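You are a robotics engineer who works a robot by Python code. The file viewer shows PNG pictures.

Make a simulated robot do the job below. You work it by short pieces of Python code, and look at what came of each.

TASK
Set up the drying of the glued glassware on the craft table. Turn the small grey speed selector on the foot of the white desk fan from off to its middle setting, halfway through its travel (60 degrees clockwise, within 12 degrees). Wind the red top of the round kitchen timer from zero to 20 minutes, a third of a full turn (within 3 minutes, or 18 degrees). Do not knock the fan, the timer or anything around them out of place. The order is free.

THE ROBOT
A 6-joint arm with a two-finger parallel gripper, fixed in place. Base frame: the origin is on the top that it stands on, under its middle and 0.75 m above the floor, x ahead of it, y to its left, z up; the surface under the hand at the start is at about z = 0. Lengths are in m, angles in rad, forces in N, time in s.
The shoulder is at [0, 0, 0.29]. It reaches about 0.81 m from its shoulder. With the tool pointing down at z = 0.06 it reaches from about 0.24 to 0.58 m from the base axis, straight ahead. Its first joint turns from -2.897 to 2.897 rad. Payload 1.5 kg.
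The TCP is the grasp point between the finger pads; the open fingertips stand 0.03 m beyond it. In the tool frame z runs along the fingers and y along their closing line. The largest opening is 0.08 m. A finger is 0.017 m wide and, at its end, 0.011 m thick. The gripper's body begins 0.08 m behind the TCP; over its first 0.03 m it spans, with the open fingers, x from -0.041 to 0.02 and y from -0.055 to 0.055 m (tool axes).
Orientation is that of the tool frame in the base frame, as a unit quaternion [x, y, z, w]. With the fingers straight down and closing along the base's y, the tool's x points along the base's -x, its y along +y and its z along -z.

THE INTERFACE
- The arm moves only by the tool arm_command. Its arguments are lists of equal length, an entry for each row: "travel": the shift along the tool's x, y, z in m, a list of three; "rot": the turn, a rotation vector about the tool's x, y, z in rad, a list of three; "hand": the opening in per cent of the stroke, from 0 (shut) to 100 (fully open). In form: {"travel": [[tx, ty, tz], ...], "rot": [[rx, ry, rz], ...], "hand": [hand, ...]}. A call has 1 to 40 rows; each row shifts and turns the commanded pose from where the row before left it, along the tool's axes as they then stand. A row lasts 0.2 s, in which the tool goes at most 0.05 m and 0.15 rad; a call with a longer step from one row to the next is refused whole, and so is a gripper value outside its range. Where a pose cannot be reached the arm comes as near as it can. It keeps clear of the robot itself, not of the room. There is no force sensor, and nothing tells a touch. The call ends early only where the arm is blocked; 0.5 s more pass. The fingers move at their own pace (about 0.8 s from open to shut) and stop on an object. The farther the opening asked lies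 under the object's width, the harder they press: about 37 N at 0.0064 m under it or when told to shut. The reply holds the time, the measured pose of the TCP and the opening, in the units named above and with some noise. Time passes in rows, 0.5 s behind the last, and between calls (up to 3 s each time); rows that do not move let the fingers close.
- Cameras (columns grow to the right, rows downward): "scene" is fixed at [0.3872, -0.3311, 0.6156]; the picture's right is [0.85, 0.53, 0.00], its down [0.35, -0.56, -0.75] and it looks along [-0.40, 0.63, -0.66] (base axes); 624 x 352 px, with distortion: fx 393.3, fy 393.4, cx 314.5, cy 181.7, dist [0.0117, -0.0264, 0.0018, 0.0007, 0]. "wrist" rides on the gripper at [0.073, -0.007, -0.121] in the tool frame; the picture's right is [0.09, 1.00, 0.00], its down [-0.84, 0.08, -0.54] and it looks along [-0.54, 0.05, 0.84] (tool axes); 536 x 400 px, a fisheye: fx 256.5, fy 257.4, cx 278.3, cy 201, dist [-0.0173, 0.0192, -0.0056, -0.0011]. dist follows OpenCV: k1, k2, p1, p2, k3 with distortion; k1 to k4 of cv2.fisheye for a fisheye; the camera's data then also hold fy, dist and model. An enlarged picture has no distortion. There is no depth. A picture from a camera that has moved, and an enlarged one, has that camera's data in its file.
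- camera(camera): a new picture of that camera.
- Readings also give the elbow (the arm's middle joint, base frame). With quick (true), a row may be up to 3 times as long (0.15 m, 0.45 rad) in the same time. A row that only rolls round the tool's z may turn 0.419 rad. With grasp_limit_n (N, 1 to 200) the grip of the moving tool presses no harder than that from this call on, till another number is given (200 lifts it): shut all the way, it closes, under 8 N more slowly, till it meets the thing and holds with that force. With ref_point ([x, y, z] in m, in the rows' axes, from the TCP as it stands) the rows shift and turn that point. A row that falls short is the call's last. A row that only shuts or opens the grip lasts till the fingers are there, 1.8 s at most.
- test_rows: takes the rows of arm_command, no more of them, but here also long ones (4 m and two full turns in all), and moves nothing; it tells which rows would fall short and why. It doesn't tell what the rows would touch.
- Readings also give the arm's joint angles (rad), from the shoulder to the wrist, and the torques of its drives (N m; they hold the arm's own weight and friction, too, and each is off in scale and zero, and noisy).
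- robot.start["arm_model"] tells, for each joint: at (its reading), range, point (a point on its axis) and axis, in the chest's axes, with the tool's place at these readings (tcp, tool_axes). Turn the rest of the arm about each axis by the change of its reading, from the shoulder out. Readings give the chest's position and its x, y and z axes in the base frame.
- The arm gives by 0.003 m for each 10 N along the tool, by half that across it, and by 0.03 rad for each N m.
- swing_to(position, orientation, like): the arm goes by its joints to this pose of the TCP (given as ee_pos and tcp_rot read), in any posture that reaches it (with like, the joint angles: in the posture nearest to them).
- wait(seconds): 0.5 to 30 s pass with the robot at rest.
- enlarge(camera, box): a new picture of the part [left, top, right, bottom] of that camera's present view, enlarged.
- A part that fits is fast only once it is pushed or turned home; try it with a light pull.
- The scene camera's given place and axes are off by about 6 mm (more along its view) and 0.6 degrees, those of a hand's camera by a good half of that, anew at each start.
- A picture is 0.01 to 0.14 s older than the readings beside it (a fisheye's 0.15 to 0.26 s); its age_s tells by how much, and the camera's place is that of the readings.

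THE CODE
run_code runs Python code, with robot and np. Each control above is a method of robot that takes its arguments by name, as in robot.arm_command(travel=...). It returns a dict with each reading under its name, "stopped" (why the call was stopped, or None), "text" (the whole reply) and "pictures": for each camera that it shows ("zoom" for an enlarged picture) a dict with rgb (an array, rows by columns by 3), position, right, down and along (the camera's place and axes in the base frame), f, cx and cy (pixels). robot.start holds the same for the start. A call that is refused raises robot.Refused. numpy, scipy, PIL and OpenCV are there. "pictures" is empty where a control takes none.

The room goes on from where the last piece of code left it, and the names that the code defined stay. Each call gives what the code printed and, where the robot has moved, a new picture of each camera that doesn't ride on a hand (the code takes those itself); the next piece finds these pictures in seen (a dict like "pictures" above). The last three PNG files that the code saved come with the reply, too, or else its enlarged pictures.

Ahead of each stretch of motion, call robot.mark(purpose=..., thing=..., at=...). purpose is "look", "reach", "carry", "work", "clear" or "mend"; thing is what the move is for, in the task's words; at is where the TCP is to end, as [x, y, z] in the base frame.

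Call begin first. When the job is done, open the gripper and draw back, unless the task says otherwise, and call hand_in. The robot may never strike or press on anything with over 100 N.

Request:
begin()

```text
The code runs in /workdir/runs/start0.
time_s: 0.0
ee_pos: [0.2613, 0.2257, 0.2279]
tcp_rot: [0.0, 1.0, 0.001, 0.001]
opening: 0.08
joint angles: [-0.712, 0.211, 0.0, 1.922, -0.323, 1.182, 0.387]
joint torques: [-0.1, -6.06, 0.05, -3.88, 0.03, 0.01, -0.01]
elbow: [0.0708, 0.0573, 0.5768]
chest position: [0.0001, -0.0011, 0.2888]
chest axes: [[1.0, 0.0, 0.0], [0.0, 1.0, 0.0], [0.0, 0.0, 1.0]]
at 0 s; pictures: scene
```

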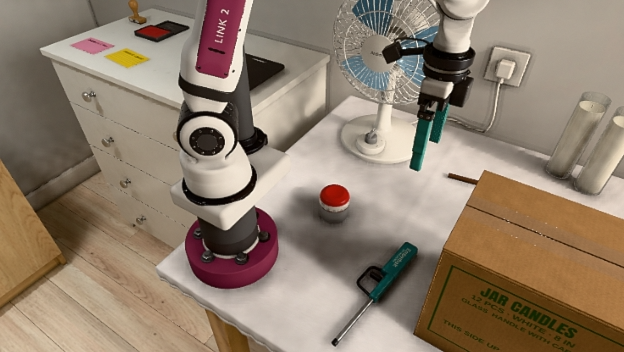

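```python
import json
print({k:v for k,v in robot.start.items() if k not in ('pictures',)})
for k,p in robot.start['pictures'].items():
    print(k,{a:b for a,b in p.items() if a!='rgb'})
from PIL import Image
def save(p,n):
    Image.fromarray(p['rgb'] if isinstance(p,dict) else p).save(n)
w0=robot.camera(camera='wrist'); print(w0['pictures'].keys())
print({a:b for a,b in w0['pictures']['wrist'].items() if a!='rgb'})
save(w0['pictures']['wrist'],'w0.png')
z1=robot.enlarge(camera='scene',box=[320,100,424,175]); save(z1['pictures']['zoom'],'z1.png')
z2=robot.enlarge(camera='scene',box=[285,170,389,235]); save(z2['pictures']['zoom'],'z2.png')
print({a:b for a,b in z2['pictures']['zoom'].items() if a!='rgb'}, z2['pictures']['zoom']['rgb'].shape)
```

```text
{'stopped': None, 'text': 'time_s: 0.0\nee_pos: [0.2613, 0.2257, 0.2279]\ntcp_rot: [0.0, 1.0, 0.001, 0.001]\nopening: 0.08\njoint angles: [-0.712, 0.211, 0.0, 1.922, -0.323, 1.182, 0.387]\njoint torques: [-0.1, -6.06, 0.05, -3.88, 0.03, 0.01, -0.01]\nelbow: [0.0708, 0.0573, 0.5768]\nchest position: [0.0001, -0.0011, 0.2888]\nchest axes: [[1.0, 0.0, 0.0], [0.0, 1.0, 0.0], [0.0, 0.0, 1.0]]', 'time_s': 0.0, 'ee_pos': [0.2613, 0.2257, 0.2279], 'tcp_rot': [0.0, 1.0, 0.001, 0.001], 'opening': 0.08, 'joint angles': [-0.712, 0.211, 0.0, 1.922, -0.323, 1.182, 0.387], 'joint torques': [-0.1, -6.06, 0.05, -3.88, 0.03, 0.01, -0.01], 'elbow': [0.0708, 0.0573, 0.5768], 'chest position': [0.0001, -0.0011, 0.2888], 'chest axes': [[1.0, 0.0, 0.0], [0.0, 1.0, 0.0], [0.0, 0.0, 1.0]], 'arm_model': {'at': [-0.71262, 0.21153, 0.0, 1.92091, -0.32289, 1.18141, 0.38834], 'range': [[-2.86234, 2.86234], [-1.46608, 2.05949], [0.0, 0.0], [0.03491, 2.56563], [-2.86234, 2.86234], [-2.86234, 2.86234], [-3.00197, 3.00197]], 'point': [[0.0, 0.0, -0.1],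 [0.0, 0.0, 0.0], [0.0143, 0.0124, 0.088], [0.0698, 0.0603, 0.2871], [0.1393, 0.1204, 0.2647], [0.2612, 0.2257, 0.1633], [0.2614, 0.2259, 0.0933]], 'axis': [[0.0, 0.0, -1.0], [-0.6538, 0.7567, 0.0], [0.0, 0.0, 0.0], [-0.6538, 0.7567, 0.0], [0.6404, 0.5534, -0.5326], [-0.3273, 0.8025, -0.4989], [0.0015, 0.0022, -1.0]], 'slides': [False, False, False, False, False, False, False], 'tcp': [0.2616, 0.2262, -0.0617], 'tool_axes': [[-1.0, -0.0002, -0.0015], [-0.0002, 1.0, 0.0022], [0.0015, 0.0022, -1.0]]}}
scene {'position': array([ 0.3872, -0.3311,  0.6156]), 'right': array([0.8464, 0.5325, 0.    ]), 'down': array([ 0.3534, -0.5617, -0.7481]), 'along': array([-0.3984,  0.6332, -0.6636]), 'f': 393.3, 'cx': 314.5, 'cy': 181.7, 'fy': 393.4, 'dist': array([ 0.0117, -0.0264,  0.0018,  0.0007,  0.    ]), 'model': 'radial', 'age_s': 0.086}
wrist {'position': array([0.1878, 0.2194, 0.3487]), 'right': array([-0.0918,  0.9957,  0.0024]), 'down': array([0.8356, 0.0758, 0.5441]), 'along': array([ 0.5416,  0.052 , -0.839 ]), 'f': 256.5, 'cx': 278.3, 'cy': 201.0, 'fy': 257.4, 'dist': array([-0.0173,  0.0192, -0.0056, -0.0011]), 'model': 'fisheye', 'age_s': 0.237}
dict_keys(['wrist'])
{'position': array([0.1878, 0.2194, 0.3487]), 'right': array([-0.0918,  0.9957,  0.0024]), 'down': array([0.8356, 0.0758, 0.5441]), 'along': array([ 0.5416,  0.052 , -0.839 ]), 'f': 256.5, 'cx': 278.3, 'cy': 201.0, 'fy': 257.4, 'dist': array([-0.0173,  0.0192, -0.0056, -0.0011]), 'model': 'fisheye', 'age_s': 0.237}
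{'position': array([ 0.3872, -0.3311,  0.6156]), 'right': array([0.8464, 0.5325, 0.    ]), 'down': array([ 0.3534, -0.5617, -0.7481]), 'along': array([-0.3984,  0.6332, -0.6636]), 'f': 2122.3, 'cx': 190.7, 'cy': 62.9, 'age_s': 0.086} (350, 624, 3)
at 0 s; pictures: w0.png, z1.png, z2.png
```

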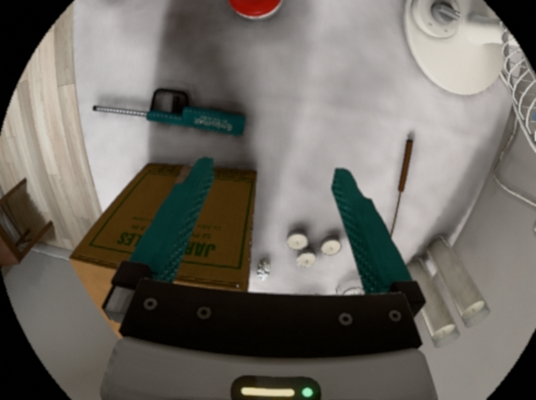

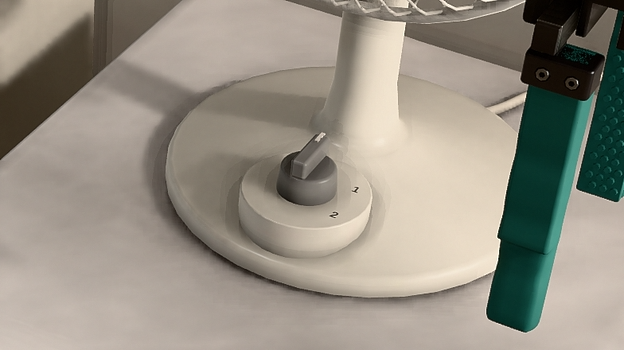

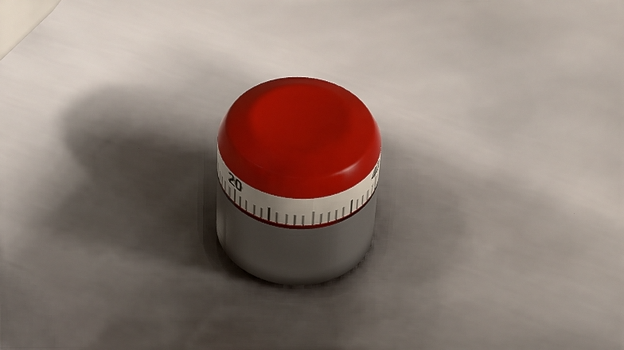

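```python
import cv2
from scipy.spatial.transform import Rotation as R
def ray(p,u,v):
    if p.get('model')=='fisheye':
        K=np.array([[p['f'],0,p['cx']],[0,p['fy'],p['cy']],[0,0,1]])
        x,y=cv2.fisheye.undistortPoints(np.array([[[u,v]]],float),K,np.array(p['dist'],float))[0,0]
    elif p.get('model')=='radial':
        K=np.array([[p['f'],0,p['cx']],[0,p['fy'],p['cy']],[0,0,1]])
        x,y=cv2.undistortPoints(np.array([[[u,v]]],float),K,np.array(p['dist'],float))[0,0]
    else:
        x=(u-p['cx'])/p['f'];y=(v-p['cy'])/p['f']
    d=x*np.array(p['right'])+y*np.array(p['down'])+np.array(p['along'])
    return np.array(p['position']),d/np.linalg.norm(d)
def onz(p,u,v,z):
    o,d=ray(p,u,v); return o+d*(z-o[2])/d[2]
def proj(p,X):
    X=np.atleast_2d(X)-np.array(p['position'])
    c=np.stack([X@p['right'],X@p['down'],X@p['along']],1)
    if p.get('model')=='fisheye':
        r=np.hypot(c[:,0],c[:,1]);th=np.arctan2(r,c[:,2]);k=p['dist']
        td=th*(1+k[0]*th**2+k[1]*th**4+k[2]*th**6+k[3]*th**8)
        return np.stack([p['cx']+p['f']*td*c[:,0]/r,p['cy']+p['fy']*td*c[:,1]/r],1)
    if p.get('model')=='radial':
        K=np.array([[p['f'],0,p['cx']],[0,p['fy'],p['cy']],[0,0,1]])
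        return cv2.projectPoints(c,np.zeros(3),np.zeros(3),K,np.array(p['dist'],float))[0][:,0]
    return np.stack([p['cx']+p['f']*c[:,0]/c[:,2],p['cy']+p['f']*c[:,1]/c[:,2]],1)
def tri(obs):
    A=np.zeros((3,3));b=np.zeros(3);rs=[]
    for p,u,v in obs:
        o,d=ray(p,u,v);M=np.eye(3)-np.outer(d,d);A+=M;b+=M@o;rs.append((o,M))
    X=np.linalg.solve(A,b);return X,[np.linalg.norm(M@(X-o)) for o,M in rs]
Z1=z1['pictures']['zoom'];Z2=z2['pictures']['zoom'];W0=w0['pictures']['wrist'];S0=robot.start['pictures']['scene']
Z3=robot.enlarge(camera='wrist',box=[400,0,500,75])['pictures']['zoom'];save(Z3,'z3.png')
Z4=robot.enlarge(camera='scene',box=[290,0,500,180])['pictures']['zoom'];save(Z4,'z4.png')
Z5=robot.enlarge(camera='wrist',box=[205,0,305,75])['pictures']['zoom'];save(Z5,'z5.png')
for z in (Z3,Z4,Z5):print({a:b for a,b in z.items() if a!='rgb'}, z['rgb'].shape)
```

```text
{'position': array([0.1878, 0.2194, 0.3487]), 'right': array([-0.0918,  0.9957,  0.0024]), 'down': array([0.8356, 0.0758, 0.5441]), 'along': array([ 0.5416,  0.052 , -0.839 ]), 'f': 340.0, 'cx': -193.5, 'cy': 729.1, 'age_s': 0.237} (536, 536, 3)
{'position': array([ 0.3872, -0.3311,  0.6156]), 'right': array([0.8464, 0.5325, 0.    ]), 'down': array([ 0.3534, -0.5617, -0.7481]), 'along': array([-0.3984,  0.6332, -0.6636]), 'f': 763.5, 'cx': 155.6, 'cy': 353.4, 'age_s': 0.086} (350, 624, 3)
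{'position': array([0.1878, 0.2194, 0.3487]), 'right': array([-0.0918,  0.9957,  0.0024]), 'down': array([0.8356, 0.0758, 0.5441]), 'along': array([ 0.5416,  0.052 , -0.839 ]), 'f': 1043.5, 'cx': 396.2, 'cy': 1089.1, 'age_s': 0.237} (536, 536, 3)
at 0 s; pictures: z3.png, z4.png, z5.png
```

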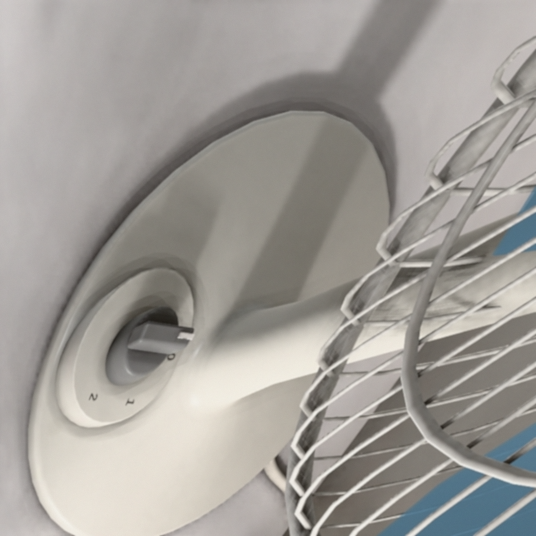

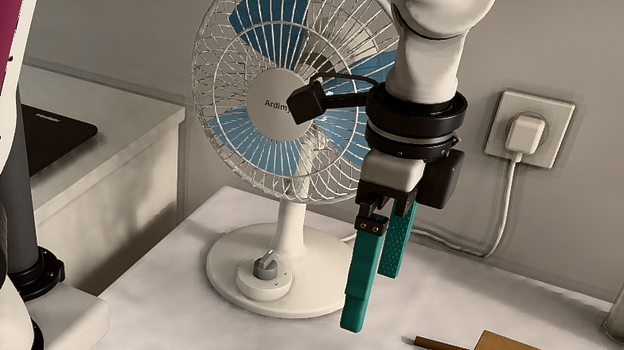

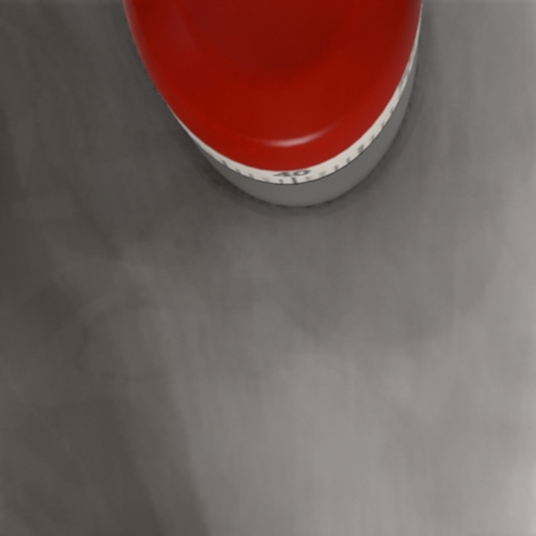

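```python
np.set_printoptions(precision=4,suppress=True)
print('ptr',tri([(Z1,319,137),(Z3,186,335)]))
print('1',tri([(Z1,355,189),(Z3,130,401)]))
print('2',tri([(Z1,334,214),(Z3,93,397)]))
print('40',tri([(Z2,378,173),(Z5,293,174)]))
Z6=robot.enlarge(camera='scene',box=[350,115,394,155])['pictures']['zoom'];save(Z6,'z6.png')
Z7=robot.enlarge(camera='wrist',box=[420,0,470,40])['pictures']['zoom'];save(Z7,'z7.png')
Z8=robot.enlarge(camera='scene',box=[310,178,360,228])['pictures']['zoom'];save(Z8,'z8.png')
for z in (Z6,Z7,Z8):print({a:b for a,b in z.items() if a in('f','cx','cy')}, z['rgb'].shape)
```

```text
ptr (array([0.0889, 0.4142, 0.0823]), [np.float64(0.0027970576407269684), np.float64(0.0027970576407269437)])
1 (array([0.1101, 0.4178, 0.056 ]), [np.float64(0.0021496455897785003), np.float64(0.0021496455897784543)])
2 (array([0.1096, 0.3946, 0.0539]), [np.float64(0.0024708872253358014), np.float64(0.0024708872253358027)])
40 (array([0.1441, 0.1931, 0.0504]), [np.float64(0.002537871441578168), np.float64(0.002537871441578182)])
{'f': 3448.7, 'cx': -191.9, 'cy': 584.6} (350, 624, 3)
{'f': 929.0, 'cx': -684.2, 'cy': 1292.6} (536, 536, 3)
{'f': 2754.4, 'cx': 168.2, 'cy': 26.0} (350, 624, 3)
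at 0 s; pictures: z6.png, z7.png, z8.png
```

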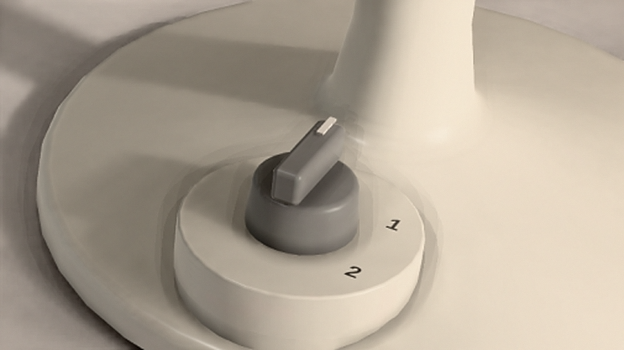

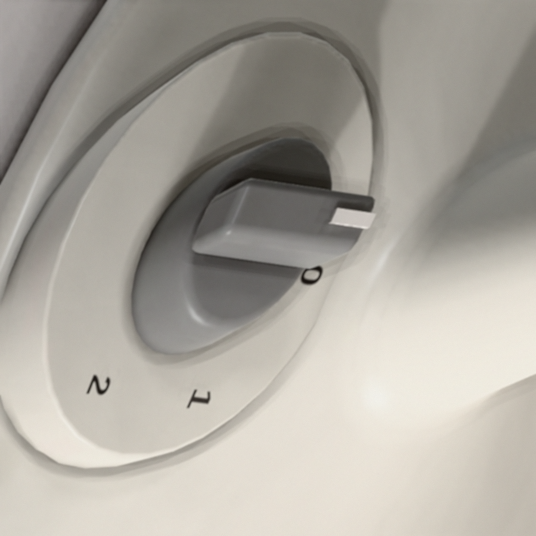

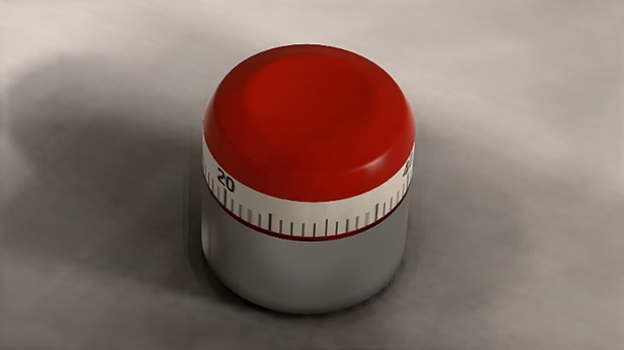

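```python
Z9=robot.enlarge(camera='scene',box=[325,0,455,115])['pictures']['zoom'];save(Z9,'z9.png')
Z10=robot.enlarge(camera='wrist',box=[470,20,536,180])['pictures']['zoom'];save(Z10,'z10.png')
save(cv2.resize(W0['rgb'],None,fx=2.5,fy=2.5,interpolation=cv2.INTER_CUBIC),'w0big.png')
for z in (Z9,Z10):print({a:b for a,b in z.items() if a in('f','cx','cy')}, z['rgb'].shape)
```

```text
{'f': 1195.2, 'cx': 82.7, 'cy': 552.7} (350, 624, 3)
{'f': 262.4, 'cx': -27.0, 'cy': 562.6} (536, 536, 3)
at 0 s; pictures: z9.png, z10.png, w0big.png
```

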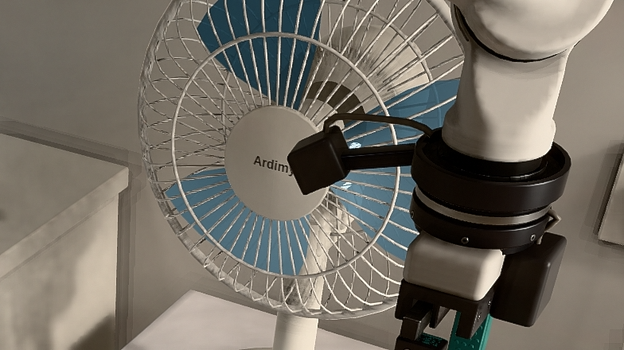

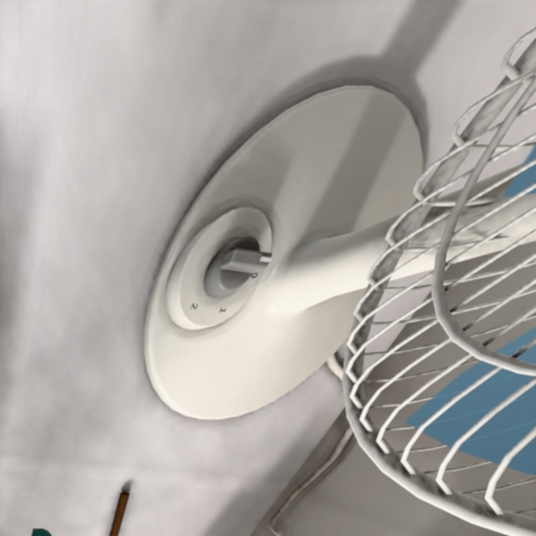

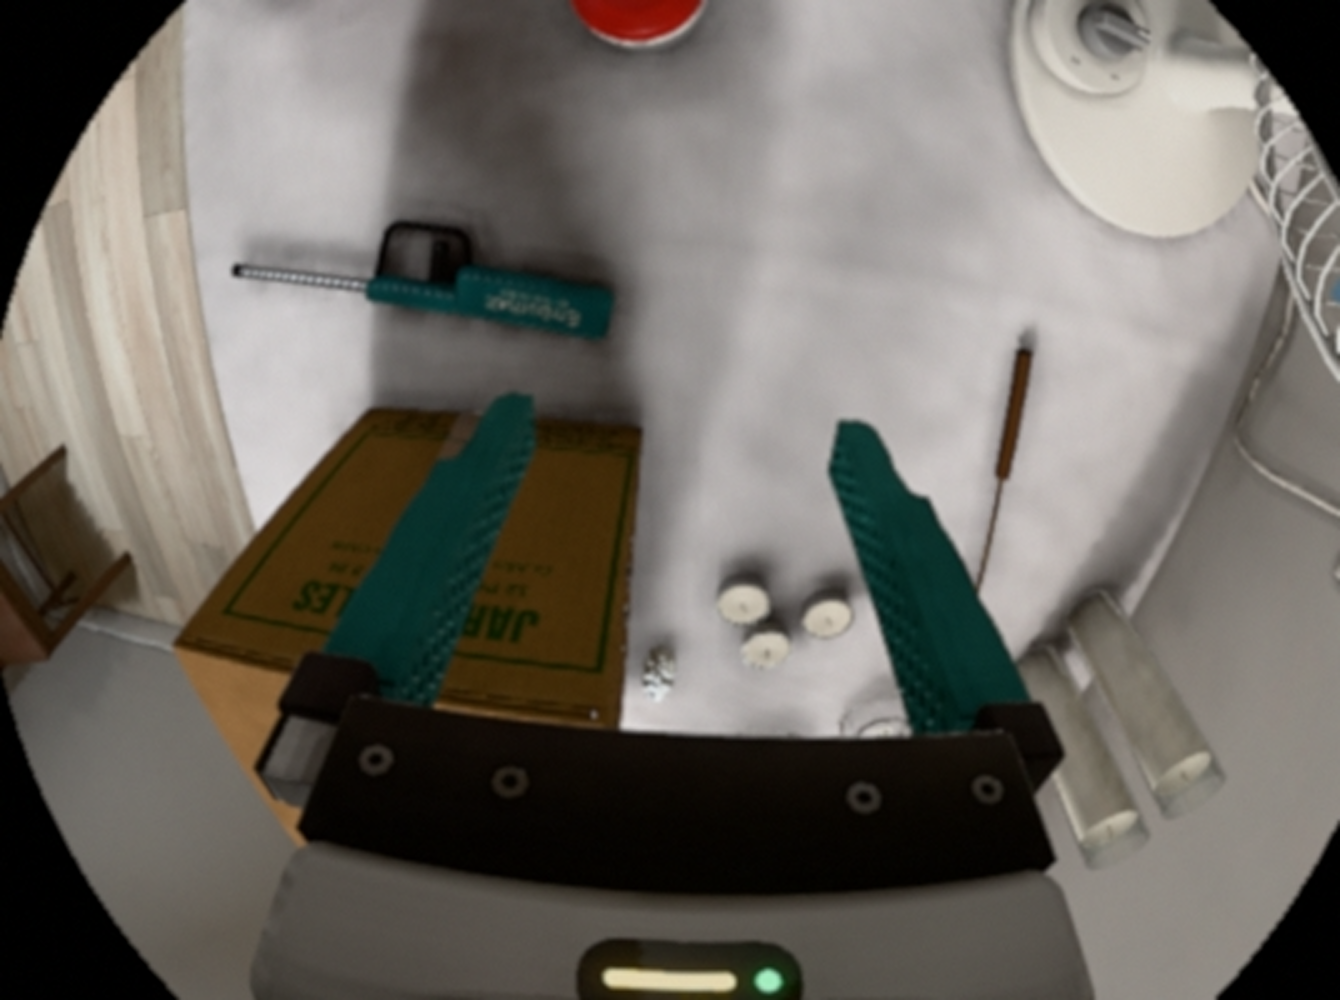

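```python
from scipy.optimize import least_squares
def circ(c,r,n,N=720):
    n=np.array(n,float);n/=np.linalg.norm(n)
    a=np.cross(n,[0,0,1.]) if abs(n[2])<.9 else np.cross(n,[0,1.,0]);a/=np.linalg.norm(a);b=np.cross(n,a)
    t=np.linspace(0,2*np.pi,N)
    return np.array(c)+r*(np.outer(np.cos(t),a)+np.outer(np.sin(t),b))
def cres(c,r,n,obs):
    n=np.array(n,float);n/=np.linalg.norm(n);out=[]
    P=circ(c,r,n,1441)
    for p,pts in obs:
        for u,v in pts:
            o,d=ray(p,u,v);Q=P-o;D=np.linalg.norm(Q-np.outer(Q@d,d),axis=1)
            X=o+d*((np.array(c)-o)@n)/(d@n)
            out.append(D.min()*np.sign(np.linalg.norm(X-c)-r))
    return np.array(out)
nn=lambda a,e:[np.cos(e)*np.cos(a),np.cos(e)*np.sin(a),np.sin(e)]
ring=[(Z9,[(250,35),(210,52),(185,90),(173,145),(185,205),(215,250),(260,274),(300,279),(350,262),(385,228),(399,185),(360,75),(310,42)]),(Z10,[(530,80),(500,125),(470,175),(447,225),(439,270),(441,310),(460,345),(495,364),(530,373)])]
rim=[(Z9,[(165,10),(147,60),(139,120),(145,170),(165,225),(200,270),(250,303),(310,316),(370,313)]),(Z10,[(520,40),(480,97),(440,158),(400,220),(370,280),(350,340),(344,390),(355,440),(390,478),(440,505),(500,528)])]
for o in (ring,rim):
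    s=least_squares(lambda x:cres(x[:3],x[3],nn(x[4],x[5]),o),[.1,.4,.28,.1,-1.4,0.0],diff_step=1e-3)
    print(s.x,np.degrees(s.x[4:]),np.abs(s.fun).max())
# pedestal of selector
ped=[(Z6,[(177,220),(195,185),(240,162),(400,190),(422,225),(410,265),(370,290),(310,296),(240,282),(195,255)]),(Z7,[(270,35),(330,50),(365,100),(372,170),(300,345),(230,420),(130,455),(70,425),(48,340),(70,220),(130,125),(200,62)])]
s=least_squares(lambda x:cres(x[:3],x[3],[0,0,1],ped),[.09,.4,.055,.03],diff_step=1e-3);print('ped',s.x,np.abs(s.fun).max())
foot=[(Z1,[(167,160),(185,112),(240,80),(300,67),(430,82),(490,110),(200,228),(260,270),(350,295),(430,292),(490,275)]),(Z10,[(365,86),(410,110),(424,160),(300,98),(250,138),(200,200),(160,280),(146,350),(160,400),(210,419),(270,402),(320,366)])]
s=least_squares(lambda x:cres(x[:3],x[3],[0,0,1],foot),[.09,.45,.02,.1],diff_step=1e-3);print('foot',s.x,np.abs(s.fun).max())
tm=[(Z8,[(204,175),(222,207),(260,231),(310,240),(360,229),(392,209),(409,183)]),(Z5,[(218,160),(250,178),(295,184),(335,172),(375,140),(400,100),(415,62)])]
s=least_squares(lambda x:cres(x[:3],x[3],[0,0,1],tm),[.12,.18,.04,.03],diff_step=1e-3);print('timer ring',s.x,np.abs(s.fun).max())
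tb=[(Z8,[(205,255),(228,290),(265,308),(310,314),(355,305),(390,280),(403,255)]),(Z5,[(235,186),(265,201),(295,206),(335,197),(375,165),(400,125)])]
s=least_squares(lambda x:cres(x[:3],x[3],[0,0,1],tb),[.12,.18,.0,.03],diff_step=1e-3);print('timer bottom',s.x,np.abs(s.fun).max())
for nm,a,b in [('ptr far',(333,119),(375,219)),('ptr near',(320,133),(333,216)),('1',(393,224),(199,400)),('2',(352,271),(99,384)),('rear top R',(298,178),(229,228)),('rear top L',(276,170),(247,181))]:
    print(nm,tri([(Z6,*a),(Z7,*b)]))
```

```text
[ 0.0931  0.3785  0.2855  0.0813 -1.5813  0.0058] [-90.6041   0.3321] 0.0021212066940114647
[ 0.0872  0.4209  0.2824  0.1279 -1.5959  0.041 ] [-91.4374   2.3491] 0.002458463419604208
ped [0.088  0.4078 0.0523 0.0328] 0.004640819815176696
foot [0.0862 0.4781 0.0205 0.1043] 0.007008598701924986
timer ring [0.1116 0.1868 0.0481 0.0355] 0.003973217328697105
timer bottom [0.1114 0.1864 0.0165 0.0353] 0.004104455194181272
ptr far (array([0.0886, 0.4195, 0.0813]), [np.float64(0.002698883236423284), np.float64(0.0026988832364232703)])
ptr near (array([0.0891, 0.4106, 0.0819]), [np.float64(0.002837877918042472), np.float64(0.002837877918042518)])
1 (array([0.1103, 0.4182, 0.0555]), [np.float64(0.002467386621923701), np.float64(0.002467386621923755)])
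2 (array([0.1092, 0.395 , 0.0532]), [np.float64(0.0025487693550576606), np.float64(0.002548769355057678)])
rear top R (array([0.0909, 0.3944, 0.0772]), [np.float64(0.00283209732764181), np.float64(0.002832097327641736)])
rear top L (array([0.0846, 0.3937, 0.0778]), [np.float64(0.002945154743513967), np.float64(0.0029451547435139663)])
at 0 s; pictures: none, as the robot has not moved
```

```python
AM=robot.start['arm_model'];CH=np.array(robot.start['chest position'])
q0=np.array(AM['at']);RG=np.array(AM['range']);PT=np.array(AM['point']);AX=np.array(AM['axis'])
T0=np.array(AM['tcp']);R0=np.array(AM['tool_axes']).T
act=[0,1,3,4,5,6]
def fk(q,allp=False):
    Rm=np.eye(3);t=np.zeros(3);pts=[]
    for i in range(7):
        pts.append(Rm@PT[i]+t+CH)
        if i==2: continue
        Ri=R.from_rotvec(AX[i]/np.linalg.norm(AX[i])*(q[i]-q0[i])).as_matrix()
        t=t+Rm@(PT[i]-Ri@PT[i]);Rm=Rm@Ri
    if allp: return np.array(pts)
    return Rm@T0+t+CH,Rm@R0
def ik(p,Rt,qs):
    def f(x):
        q=np.zeros(7);q[act]=x;pp,RR=fk(q)
        return np.r_[pp-p,0.2*R.from_matrix(RR@Rt.T).as_rotvec(),1e-4*(x-qs[act])]
    s=least_squares(f,qs[act]);q=np.zeros(7);q[act]=s.x
    return q,np.linalg.norm(s.fun[:6])
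print(fk(q0))
# hand outline in the scene picture
P0=np.array(robot.start['ee_pos']);Rt0=R.from_quat(robot.start['tcp_rot']).as_matrix()
ZH=robot.enlarge(camera='scene',box=[370,0,500,180])['pictures']['zoom']
def draw(p,lines,scale=2,name='o.png'):
    im=cv2.resize(p['rgb'],None,fx=scale,fy=scale,interpolation=cv2.INTER_CUBIC).copy()
    for L,c in lines:
        uv=(proj(p,L)+.5)*scale-.5
        cv2.polylines(im,[np.round(uv*8).astype(np.int32)],False,c,1,cv2.LINE_AA,3)
    if name: save(im,name)
    return im
def box(x0,x1,y0,y1,z0,z1):
    return np.array([[x0,y0,z0],[x1,y0,z0],[x1,y1,z0],[x0,y1,z0],[x0,y0,z0],[x0,y0,z1],[x1,y0,z1],[x1,y0,z0],[x1,y0,z1],[x1,y1,z1],[x1,y1,z0],[x1,y1,z1],[x0,y1,z1],[x0,y1,z0],[x0,y1,z1],[x0,y0,z1]])
tw=lambda L,P=P0,Rt=Rt0:L@Rt.T+P
parts=[box(-.0085,.0085,.04,.051,-.06,.03),box(-.0085,.0085,-.051,-.04,-.06,.03),box(-.041,.02,-.055,.055,-.11,-.08),box(.058,.088,-.022,.008,-.15,-.121),circ([0,0,-.16],.045,[0,0,1],40),circ([0,0,-.13],.045,[0,0,1],40)]
_=draw(ZH,[(tw(L),(255,255,0)) for L in parts],3,'hand.png')
ZB=robot.enlarge(camera='scene',box=[160,130,310,300])['pictures']['zoom']
_=draw(ZB,[(circ([0,0,0],.09,[0,0,1]),(255,255,0)),(circ([0,0,0.04],.09,[0,0,1]),(0,255,0)),(np.array([[0,0,0],[0,0,.29]]),(0,255,255))],2,'base.png')
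```

```text
(array([0.2617, 0.2251, 0.2271]), array([[-1.    , -0.0002,  0.0015],
       [-0.0002,  1.    ,  0.0022],
       [-0.0015,  0.0022, -1.    ]]))
at 0 s; pictures: hand.png, base.png
```

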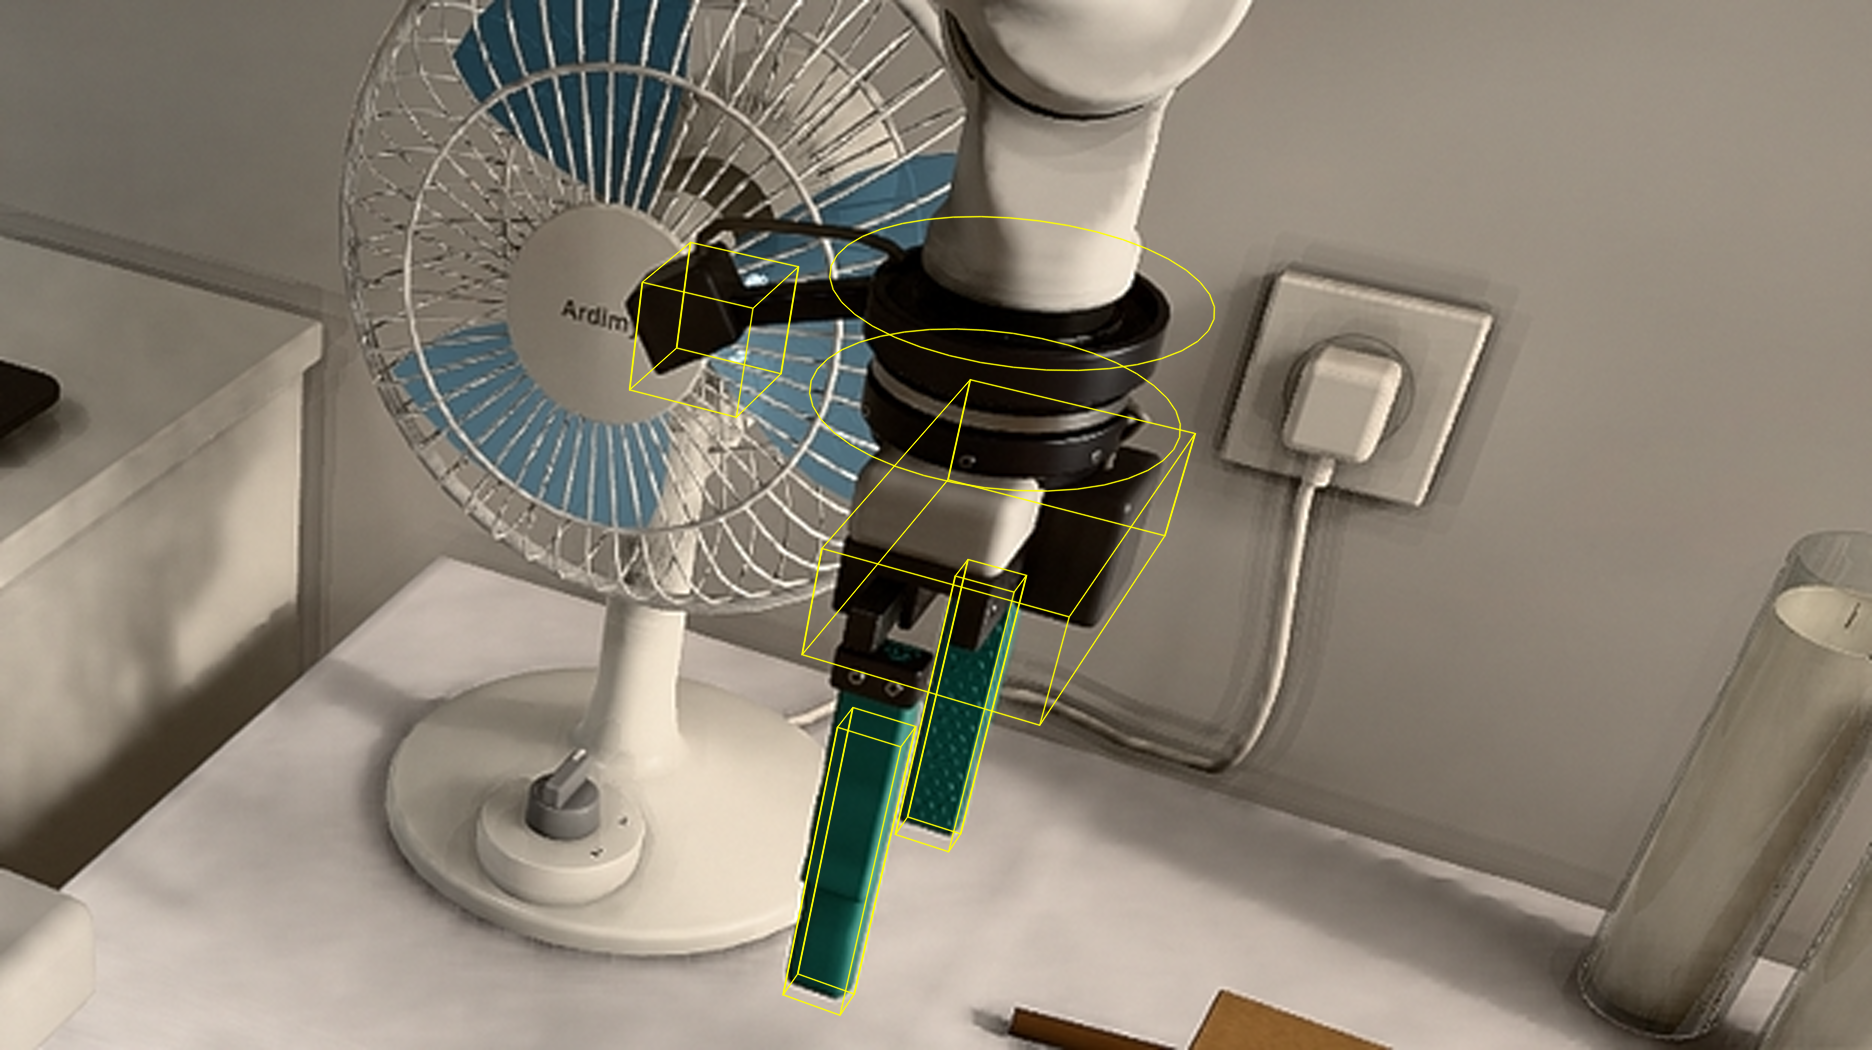

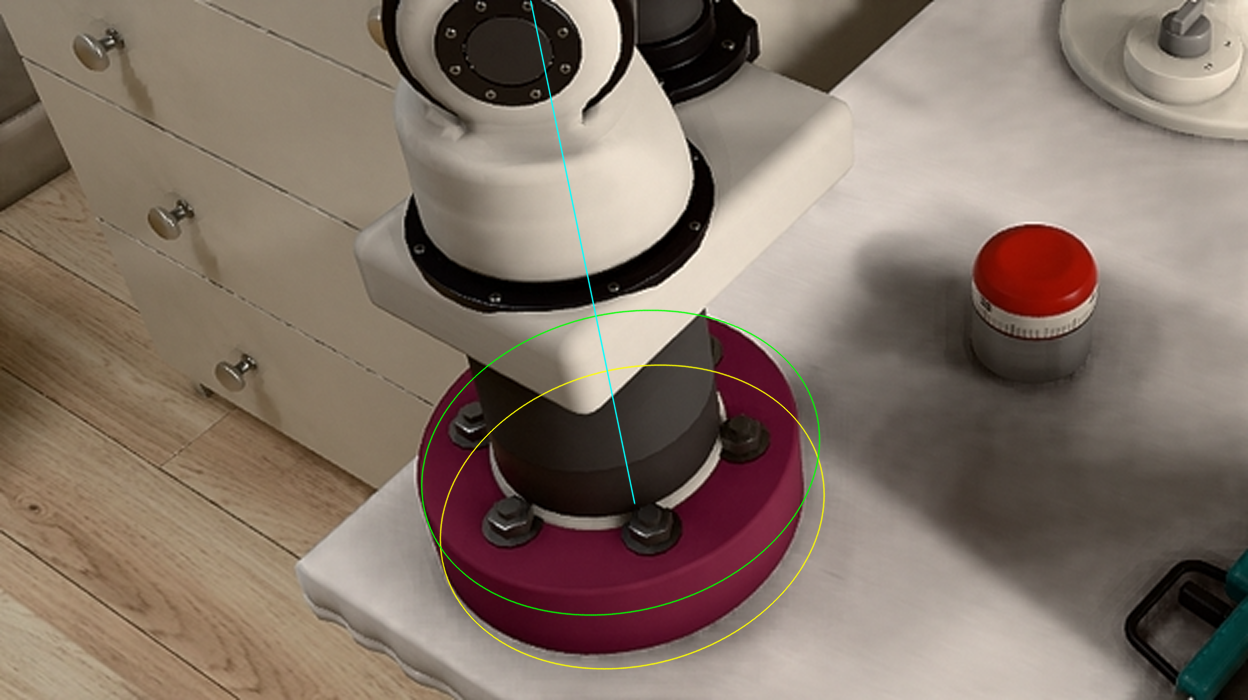

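```python
ZC=robot.enlarge(camera='scene',box=[150,0,320,230])['pictures']['zoom']
_=draw(ZC,[],3,'col.png')
for z in (.14,.16,.18,.2):
    print(z,[onz(ZB,u/2,v/2,z) for u,v in [(355,235),(585,365),(852,105),(745,62)]])
```

```text
0.14 [array([-0.1106, -0.0276,  0.14  ]), array([ 0.0262, -0.0326,  0.14  ]), array([0.0198, 0.1634, 0.14  ]), array([-0.0447,  0.1637,  0.14  ])]
0.16 [array([-0.0896, -0.0403,  0.16  ]), array([ 0.0414, -0.0451,  0.16  ]), array([0.0352, 0.1426, 0.16  ]), array([-0.0265,  0.1429,  0.16  ])]
0.18 [array([-0.0687, -0.0531,  0.18  ]), array([ 0.0566, -0.0577,  0.18  ]), array([0.0507, 0.1218, 0.18  ]), array([-0.0084,  0.1221,  0.18  ])]
0.2 [array([-0.0478, -0.0658,  0.2   ]), array([ 0.0718, -0.0703,  0.2   ]), array([0.0661, 0.101 , 0.2   ]), array([0.0098, 0.1013, 0.2   ])]
at 0 s; pictures: col.png
```

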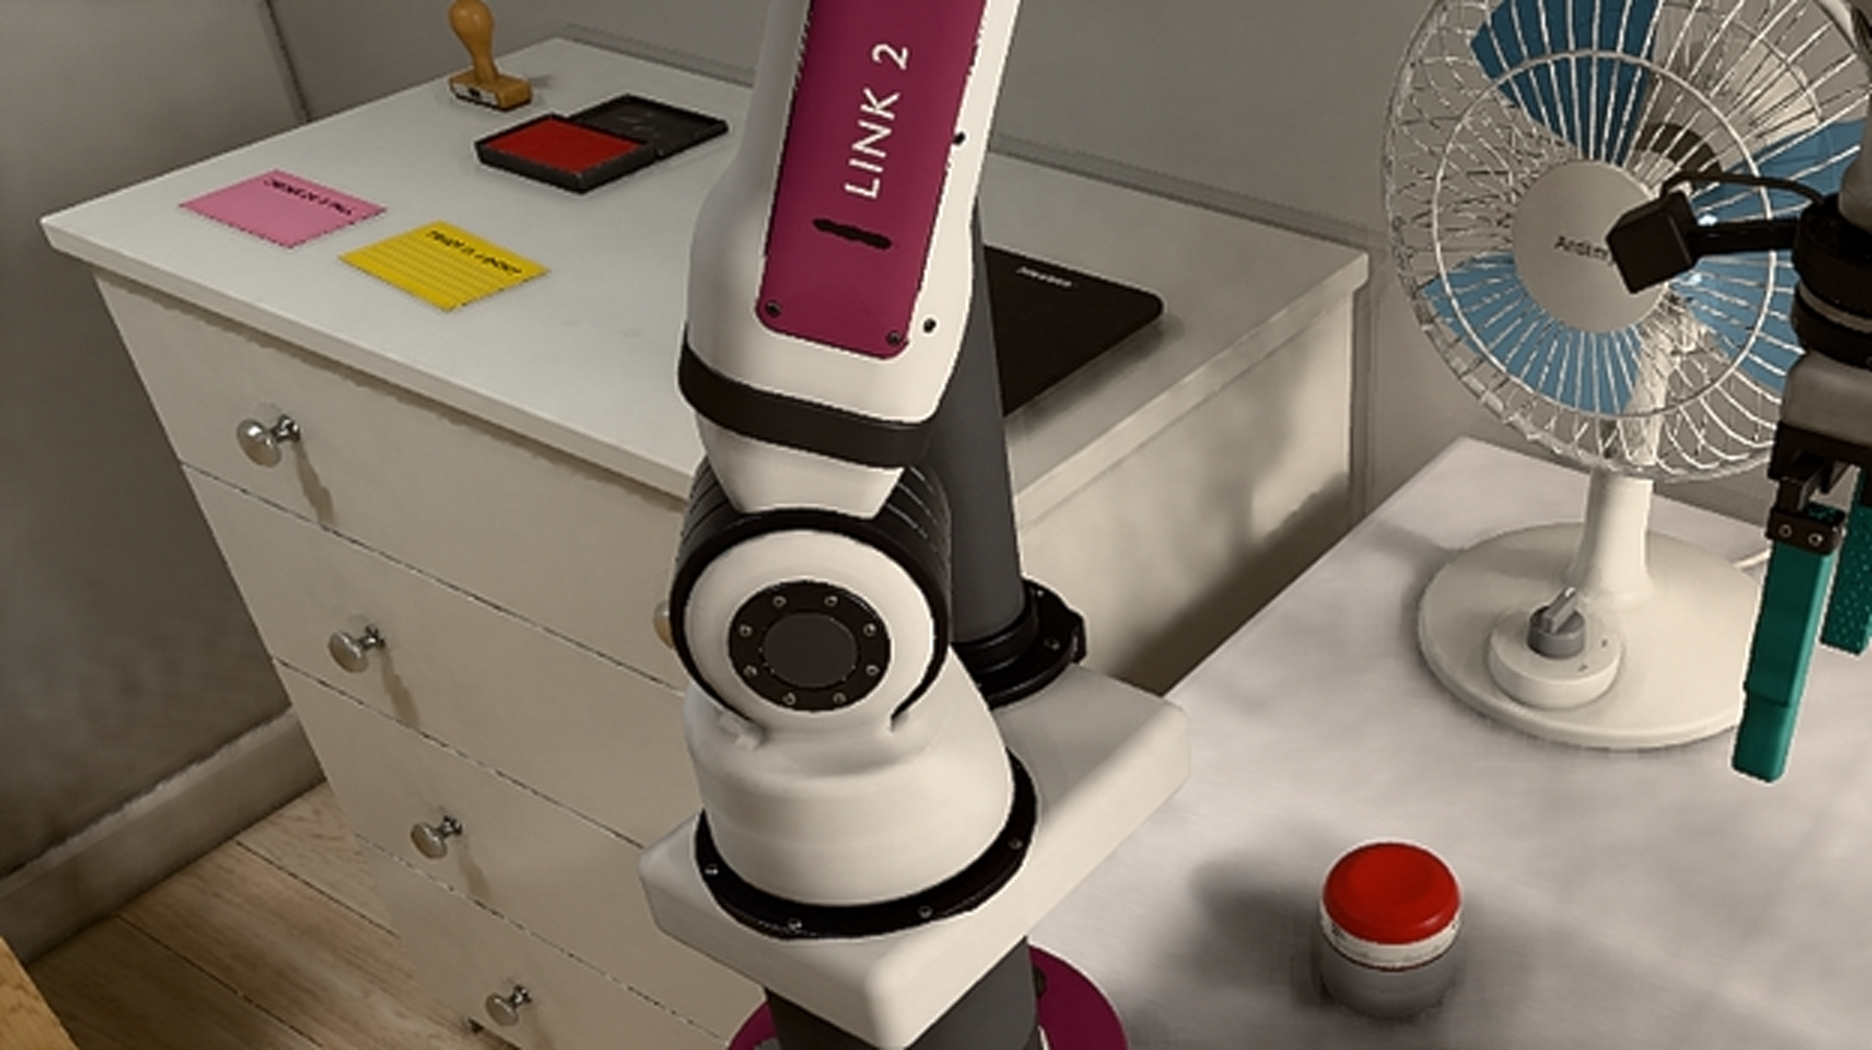

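```python
def ori(phi,al,s=1):
    phi=np.radians(phi);al=np.radians(al);h=np.array([np.cos(phi),np.sin(phi),0]);ez=np.array([0,0,1.])
    z=-(np.sin(al)*h+np.cos(al)*ez);x=s*(np.cos(al)*h-np.sin(al)*ez)
    return np.stack([x,np.cross(z,x),z],1)
def pose(G,phi,al,s,d):
    Rt=ori(phi,al,s);return np.array(G)-d*Rt[:,2],Rt
from scipy.spatial.transform import Slerp
def interp(a,b,n):
    S=Slerp([0,1],R.from_matrix([a[1],b[1]]));return [(a[0]+(b[0]-a[0])*t,S(t).as_matrix()) for t in np.linspace(0,1,n+1)[1:]]
def follow(ps,q):
    out=[];e=0
    for p,Rt in ps:
        q,er=ik(p,Rt,q);out.append(q);e=max(e,er)
    return np.array(out),e
GT=np.array([.113,.186,.055]);GK=np.array([.09,.407,.063])
for al in (0,5,10,15,20):
  for s,ph0 in ((1,119),(1,100),(-1,119),(-1,100)):
    ps=[pose(GT,ph,al,s,.02) for ph in np.linspace(ph0,ph0-120,25)]
    a,e0=follow(interp((P0,Rt0),ps[0],20),q0);b,e=follow(ps,a[-1])
    print(al,s,ph0,'err %.4f'%max(e,e0),'min',b.min(0)[act].round(2),'max',b.max(0)[act].round(2),'step',np.abs(np.diff(b,axis=0)).max().round(2))
```

```text
0 1 119 err 0.0000 min [-1.03  0.32  2.58 -0.07  0.28  2.02] max [-1.03  0.32  2.58 -0.07  0.28  4.12] step 0.09
0 1 100 err 0.0000 min [-1.03  0.32  2.58 -0.07  0.28  2.35] max [-1.03  0.32  2.58 -0.07  0.28  4.45] step 0.09
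0 -1 119 err 0.0000 min [-1.03  0.32  2.58 -0.07  0.28 -1.12] max [-1.03  0.32  2.58 -0.07  0.28  0.97] step 0.09
0 -1 100 err 0.0000 min [-1.03  0.32  2.58 -0.07  0.28 -0.79] max [-1.03  0.32  2.58 -0.07  0.28  1.31] step 0.09
5 1 119 err 0.0000 min [-1.11  0.34  2.5  -0.32  0.37  2.3 ] max [-0.95  0.36  2.54  0.14  0.43  3.79] step 0.07
5 1 100 err 0.0000 min [-1.09  0.33  2.5  -0.26  0.33  2.53] max [-0.93  0.36  2.56  0.22  0.43  4.05] step 0.07
5 -1 119 err 0.0000 min [-1.11  0.34  2.5  -0.32  0.37 -0.84] max [-0.95  0.36  2.54  0.14  0.43  0.65] step 0.07
5 -1 100 err 0.0000 min [-1.09  0.33  2.5  -0.26  0.33 -0.61] max [-0.93  0.36  2.56  0.22  0.43  0.91] step 0.07
10 1 119 err 0.0000 min [-1.18  0.37  2.42 -0.47  0.47  2.45] max [-0.88  0.4   2.49  0.23  0.57  3.59] step 0.05
10 1 100 err 0.0000 min [-1.14  0.35  2.42 -0.36  0.41  2.62] max [-0.85  0.4   2.54  0.38  0.57  3.77] step 0.05
10 -1 119 err 0.0000 min [-1.18  0.37  2.42 -0.47  0.47 -0.69] max [-0.88  0.4   2.49  0.23  0.57  0.45] step 0.05
10 -1 100 err 0.0000 min [-1.14  0.35  2.42 -0.36  0.41 -0.53] max [-0.85  0.4   2.54  0.38  0.57  0.63] step 0.05
15 1 119 err 0.0000 min [-1.24  0.41  2.34 -0.56  0.58  2.54] max [-0.81  0.46  2.44  0.26  0.7   3.44] step 0.05
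15 1 100 err 0.0000 min [-1.18  0.39  2.34 -0.43  0.5   2.66] max [-0.76  0.46  2.51  0.46  0.7   3.57] step 0.06
15 -1 119 err 0.0000 min [-1.24  0.41  2.34 -0.56  0.58 -0.6 ] max [-0.81  0.46  2.44  0.26  0.7   0.3 ] step 0.05
15 -1 100 err 0.0000 min [-1.18  0.39  2.34 -0.43  0.5  -0.49] max [-0.76  0.46  2.51  0.46  0.7   0.43] step 0.06
20 1 119 err 0.0000 min [-1.3   0.46  2.26 -0.62  0.69  2.59] max [-0.76  0.51  2.39  0.26  0.84  3.33] step 0.05
20 1 100 err 0.0000 min [-1.22  0.43  2.26 -0.48  0.6   2.67] max [-0.69  0.51  2.47  0.49  0.84  3.43] step 0.07
20 -1 119 err 0.0000 min [-1.3   0.46  2.26 -0.62  0.69 -0.55] max [-0.76  0.51  2.39  0.26  0.84  0.19] step 0.05
20 -1 100 err 0.0000 min [-1.22  0.43  2.26 -0.48  0.6  -0.47] max [-0.69  0.51  2.47  0.49  0.84  0.29] step 0.07
at 0 s; pictures: none, as the robot has not moved
```

```python
def boxpts(x0,x1,y0,y1,z0,z1,st=.01):
    g=[np.linspace(a,b,max(2,int(np.ceil((b-a)/st))+1)) for a,b in((x0,x1),(y0,y1),(z0,z1))]
    return np.stack(np.meshgrid(*g),-1).reshape(-1,3)
def sph(c,r,n=150):
    i=np.arange(n)+.5;z=1-2*i/n;t=i*2.39996;return np.array(c)+r*np.stack([np.sqrt(1-z*z)*np.cos(t),np.sqrt(1-z*z)*np.sin(t),z],1)
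def handpts(o):
    f=np.r_[boxpts(-.0085,.0085,o/2,o/2+.011,0,.03,.005),boxpts(-.011,.011,o/2,o/2+.016,-.08,0)]
    return {'fing':np.r_[f,f*[1,-1,1]],'body':np.r_[boxpts(-.02,.02,-.055,.055,-.115,-.08),boxpts(-.043,-.02,-.025,.025,-.13,-.08)],
     'ring':np.concatenate([circ([0,0,z],.04,[0,0,1],24) for z in(-.115,-.135,-.158)]),
     'cam':np.r_[sph([.08,-.007,-.132],.024),boxpts(.03,.08,-.012,.005,-.162,-.135)],'wrist':sph([0,0,-.225],.05)}
from scipy.spatial import cKDTree
prof=np.array([(.368,0),(.369,.04),(.377,.082),(.39,.112),(.408,.129),(.43,.129),(.46,.11),(.48,.05)])
pr=np.concatenate([np.linspace(prof[i],prof[i+1],12) for i in range(len(prof)-1)])
CG=np.array([.091,.279])
def dcage(X):
    r=np.hypot(X[:,0]-CG[0],X[:,2]-CG[1]);d=cKDTree(pr).query(np.c_[X[:,1],r])[0]
    ins=(r<np.interp(X[:,1],prof[:,0],prof[:,1],left=-1,right=-1));return np.where(ins,-d,d)
def dbox(X,lo,hi):
    return np.linalg.norm(np.maximum(0,np.maximum(np.array(lo)-X,X-np.array(hi))),axis=1)
def dcyl(X,c,r,z0,z1):
    return np.hypot(np.maximum(0,np.hypot(X[:,0]-c[0],X[:,1]-c[1])-r),np.maximum(0,np.maximum(z0-X[:,2],X[:,2]-z1)))
OB={'cage':dcage,'plate':lambda X:dbox(X,[-.065,-.06,.14],[.062,.125,.19]),'post':lambda X:dcyl(X,[-.03,.09],.03,.18,.5),'link1':lambda X:dcyl(X,[0,0],.07,0,.35),
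    'timer':lambda X:dcyl(X,GT,.035,0,.072),'table':lambda X:X[:,2],'box':lambda X:dbox(X,[.36,-.1,0],[.7,.21,.22])}
def clear(ps,o,skip=()):
    H=handpts(o);res={}
    for p,Rt in ps:
        for hn,h in H.items():
            X=h@Rt.T+p
            for on,f in OB.items():
                if (on,hn) in skip: continue
                d=f(X).min()
                if on not in res or d<res[on][0]:res[on]=(round(float(d),3),hn)
    return {k:v for k,v in res.items() if v[0]<.06}
pT=[pose(GT,ph,12,-1,.02) for ph in np.linspace(119,-1,25)]
print(clear(pT,.08,[('timer','fing')]))
a,_=follow(interp((P0,Rt0),pT[0],20),q0);b,_=follow(pT,a[-1]);qT=b[-1]
for s in (-1,1):
  for ph0 in (-90,-75,-60,-45):
    for al in (40,50,60):
        ps=[pose(GK+[0,0,.005],ph,al,s,.024) for ph in np.linspace(ph0,ph0-60,13)]
        a,e0=follow(interp(pT[-1],ps[0],25),qT);b,e=follow(ps,a[-1])
        print(s,ph0,al,'q0',b[0][act].round(2),'q1',b[-1][act].round(2),'st',np.abs(np.diff(b,axis=0)).max().round(2),clear(ps,.03))
```

```text
{'plate': (0.021, 'cam'), 'table': (0.043, 'fing')}
-1 -90 40 q0 [-1.22  0.55  2.4   2.53  0.61 -0.03] q1 [-1.72  0.65  2.13  4.6   0.75 -0.77] st 0.18 {'cage': (-0.045, 'cam'), 'table': (0.058, 'fing')}
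-1 -90 50 q0 [-1.18  0.66  2.49  2.48  1.03 -0.28] q1 [-1.81  0.73  2.16  4.39  0.97 -0.59] st 0.17 {'cage': (-0.026, 'cam'), 'plate': (0.051, 'wrist'), 'table': (0.058, 'fing')}
-1 -90 60 q0 [-1.13  0.81  2.53  2.32  1.46 -0.51] q1 [-1.88  0.85  2.15  4.26  1.2  -0.5 ] st 0.18 {'cage': (-0.003, 'cam'), 'plate': (0.018, 'wrist'), 'post': (0.043, 'wrist'), 'timer': (0.047, 'body'), 'table': (0.058, 'fing')}
-1 -75 40 q0 [-1.09  0.58  2.32  1.98  0.63  0.16] q1 [-1.65  0.59  2.28  4.16  0.65 -0.56] st 0.19 {'cage': (-0.037, 'cam'), 'table': (0.058, 'fing')}
-1 -75 50 q0 [-1.01  0.67  2.38  2.01  0.95 -0.17] q1 [-1.73  0.68  2.33  3.93  0.94 -0.39] st 0.17 {'cage': (-0.012, 'cam'), 'plate': (0.051, 'wrist'), 'table': (0.058, 'fing')}
-1 -75 60 q0 [-0.94  0.81  2.4   1.92  1.29 -0.42] q1 [-1.81  0.81  2.35  3.81  1.24 -0.32] st 0.18 {'cage': (0.012, 'cam'), 'plate': (0.018, 'wrist'), 'post': (0.043, 'wrist'), 'timer': (0.047, 'body'), 'table': (0.058, 'fing')}
-1 -60 40 q0 [-1.01  0.63  2.19  1.45  0.7   0.34] q1 [-1.53  0.56  2.38  3.62  0.61 -0.34] st 0.19 {'cage': (-0.03, 'cam'), 'table': (0.058, 'fing')}
-1 -60 50 q0 [-0.92  0.71  2.22  1.54  0.94  0.01] q1 [-1.59  0.66  2.46  3.43  1.   -0.28] st 0.17 {'cage': (-0.002, 'cam'), 'plate': (0.051, 'wrist'), 'table': (0.058, 'fing')}
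-1 -60 60 q0 [-0.84  0.83  2.22  1.51  1.2  -0.23] q1 [-1.65  0.81  2.49  3.3   1.4  -0.3 ] st 0.18 {'cage': (0.025, 'cam'), 'plate': (0.018, 'wrist'), 'post': (0.043, 'wrist'), 'timer': (0.047, 'body'), 'table': (0.058, 'fing')}
-1 -45 40 q0 [-0.97  0.69  2.02  1.02  0.85  0.44] q1 [-1.38  0.55  2.43  3.08  0.61 -0.18] st 0.19 {'cage': (-0.028, 'cam'), 'table': (0.058, 'fing')}
-1 -45 50 q0 [-0.88  0.78  2.02  1.1   1.04  0.17] q1 [-1.39  0.65  2.52  2.94  1.06 -0.28] st 0.16 {'cage': (-0.004, 'cam'), 'plate': (0.051, 'wrist'), 'table': (0.058, 'fing')}
-1 -45 60 q0 [-0.81  0.89  2.    1.1   1.25 -0.05] q1 [-1.4   0.82  2.56  2.78  1.53 -0.42] st 0.16 {'cage': (0.019, 'cam'), 'plate': (0.018, 'wrist'), 'post': (0.047, 'wrist'), 'timer': (0.047, 'body'), 'table': (0.058, 'fing')}
1 -90 40 q0 [-1.22  0.55  2.4   2.53  0.61 -3.17] q1 [-1.72  0.65  2.13  4.6   0.75 -3.91] st 0.18 {'cage': (-0.017, 'body'), 'timer': (0.046, 'cam'), 'table': (0.058, 'fing')}
1 -90 50 q0 [-1.18  0.66  2.49  2.48  1.03 -3.42] q1 [-1.81  0.73  2.16  4.39  0.97 -3.73] st 0.17 {'cage': (0.001, 'body'), 'plate': (0.051, 'wrist'), 'timer': (0.015, 'cam'), 'table': (0.058, 'fing')}
1 -90 60 q0 [-1.13  0.81  2.53  2.32  1.46 -3.65] q1 [-1.88  0.85  2.15  4.26  1.2  -3.64] st 0.18 {'cage': (0.019, 'body'), 'plate': (0.019, 'wrist'), 'post': (0.044, 'wrist'), 'timer': (0.0, 'cam'), 'table': (0.053, 'cam')}
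1 -75 40 q0 [-1.09  0.58  2.32  1.98  0.63 -2.98] q1 [-1.65  0.59  2.28  4.16  0.64 -3.7 ] st 0.19 {'cage': (-0.008, 'body'), 'timer': (0.045, 'cam'), 'table': (0.058, 'fing')}
1 -75 50 q0 [-1.01  0.67  2.38  2.02  0.95 -3.31] q1 [-1.73  0.68  2.33  3.93  0.94 -3.53] st 0.17 {'cage': (0.01, 'body'), 'plate': (0.051, 'wrist'), 'timer': (0.015, 'cam'), 'table': (0.058, 'fing')}
1 -75 60 q0 [-0.94  0.81  2.4   1.92  1.29 -3.57] q1 [-1.81  0.81  2.35  3.81  1.24 -3.47] st 0.18 {'cage': (0.029, 'body'), 'plate': (0.019, 'wrist'), 'post': (0.044, 'wrist'), 'timer': (0.0, 'cam'), 'table': (0.053, 'cam')}
1 -60 40 q0 [-1.01  0.63  2.19  1.45  0.7  -2.8 ] q1 [-1.53  0.56  2.38  3.62  0.61 -3.48] st 0.19 {'cage': (-0.002, 'body'), 'timer': (0.045, 'cam'), 'table': (0.058, 'fing')}
1 -60 50 q0 [-0.92  0.71  2.22  1.54  0.94 -3.13] q1 [-1.59  0.66  2.46  3.43  1.   -3.42] st 0.17 {'cage': (0.018, 'body'), 'plate': (0.051, 'wrist'), 'timer': (0.015, 'cam'), 'table': (0.058, 'fing')}
1 -60 60 q0 [-0.84  0.83  2.22  1.51  1.2  -3.37] q1 [-1.65  0.81  2.49  3.3   1.4  -3.44] st 0.18 {'cage': (0.037, 'body'), 'plate': (0.019, 'wrist'), 'post': (0.044, 'wrist'), 'timer': (0.0, 'cam'), 'table': (0.053, 'cam')}
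1 -45 40 q0 [-0.97  0.69  2.02  1.02  0.85 -2.7 ] q1 [-1.38  0.55  2.43  3.08  0.61 -3.32] st 0.19 {'cage': (-0.008, 'body'), 'timer': (0.045, 'cam'), 'table': (0.058, 'fing')}
1 -45 50 q0 [-0.88  0.78  2.02  1.1   1.04 -2.98] q1 [-1.39  0.65  2.52  2.94  1.06 -3.42] st 0.16 {'cage': (0.01, 'body'), 'plate': (0.051, 'wrist'), 'timer': (0.015, 'cam'), 'table': (0.058, 'fing')}
1 -45 60 q0 [-0.81  0.89  2.    1.1   1.25 -3.19] q1 [-1.4   0.82  2.56  2.78  1.53 -3.57] st 0.16 {'cage': (0.028, 'body'), 'plate': (0.019, 'wrist'), 'post': (0.047, 'wrist'), 'timer': (0.0, 'cam'), 'table': (0.053, 'cam')}
at 0 s; pictures: none, as the robot has not moved
```

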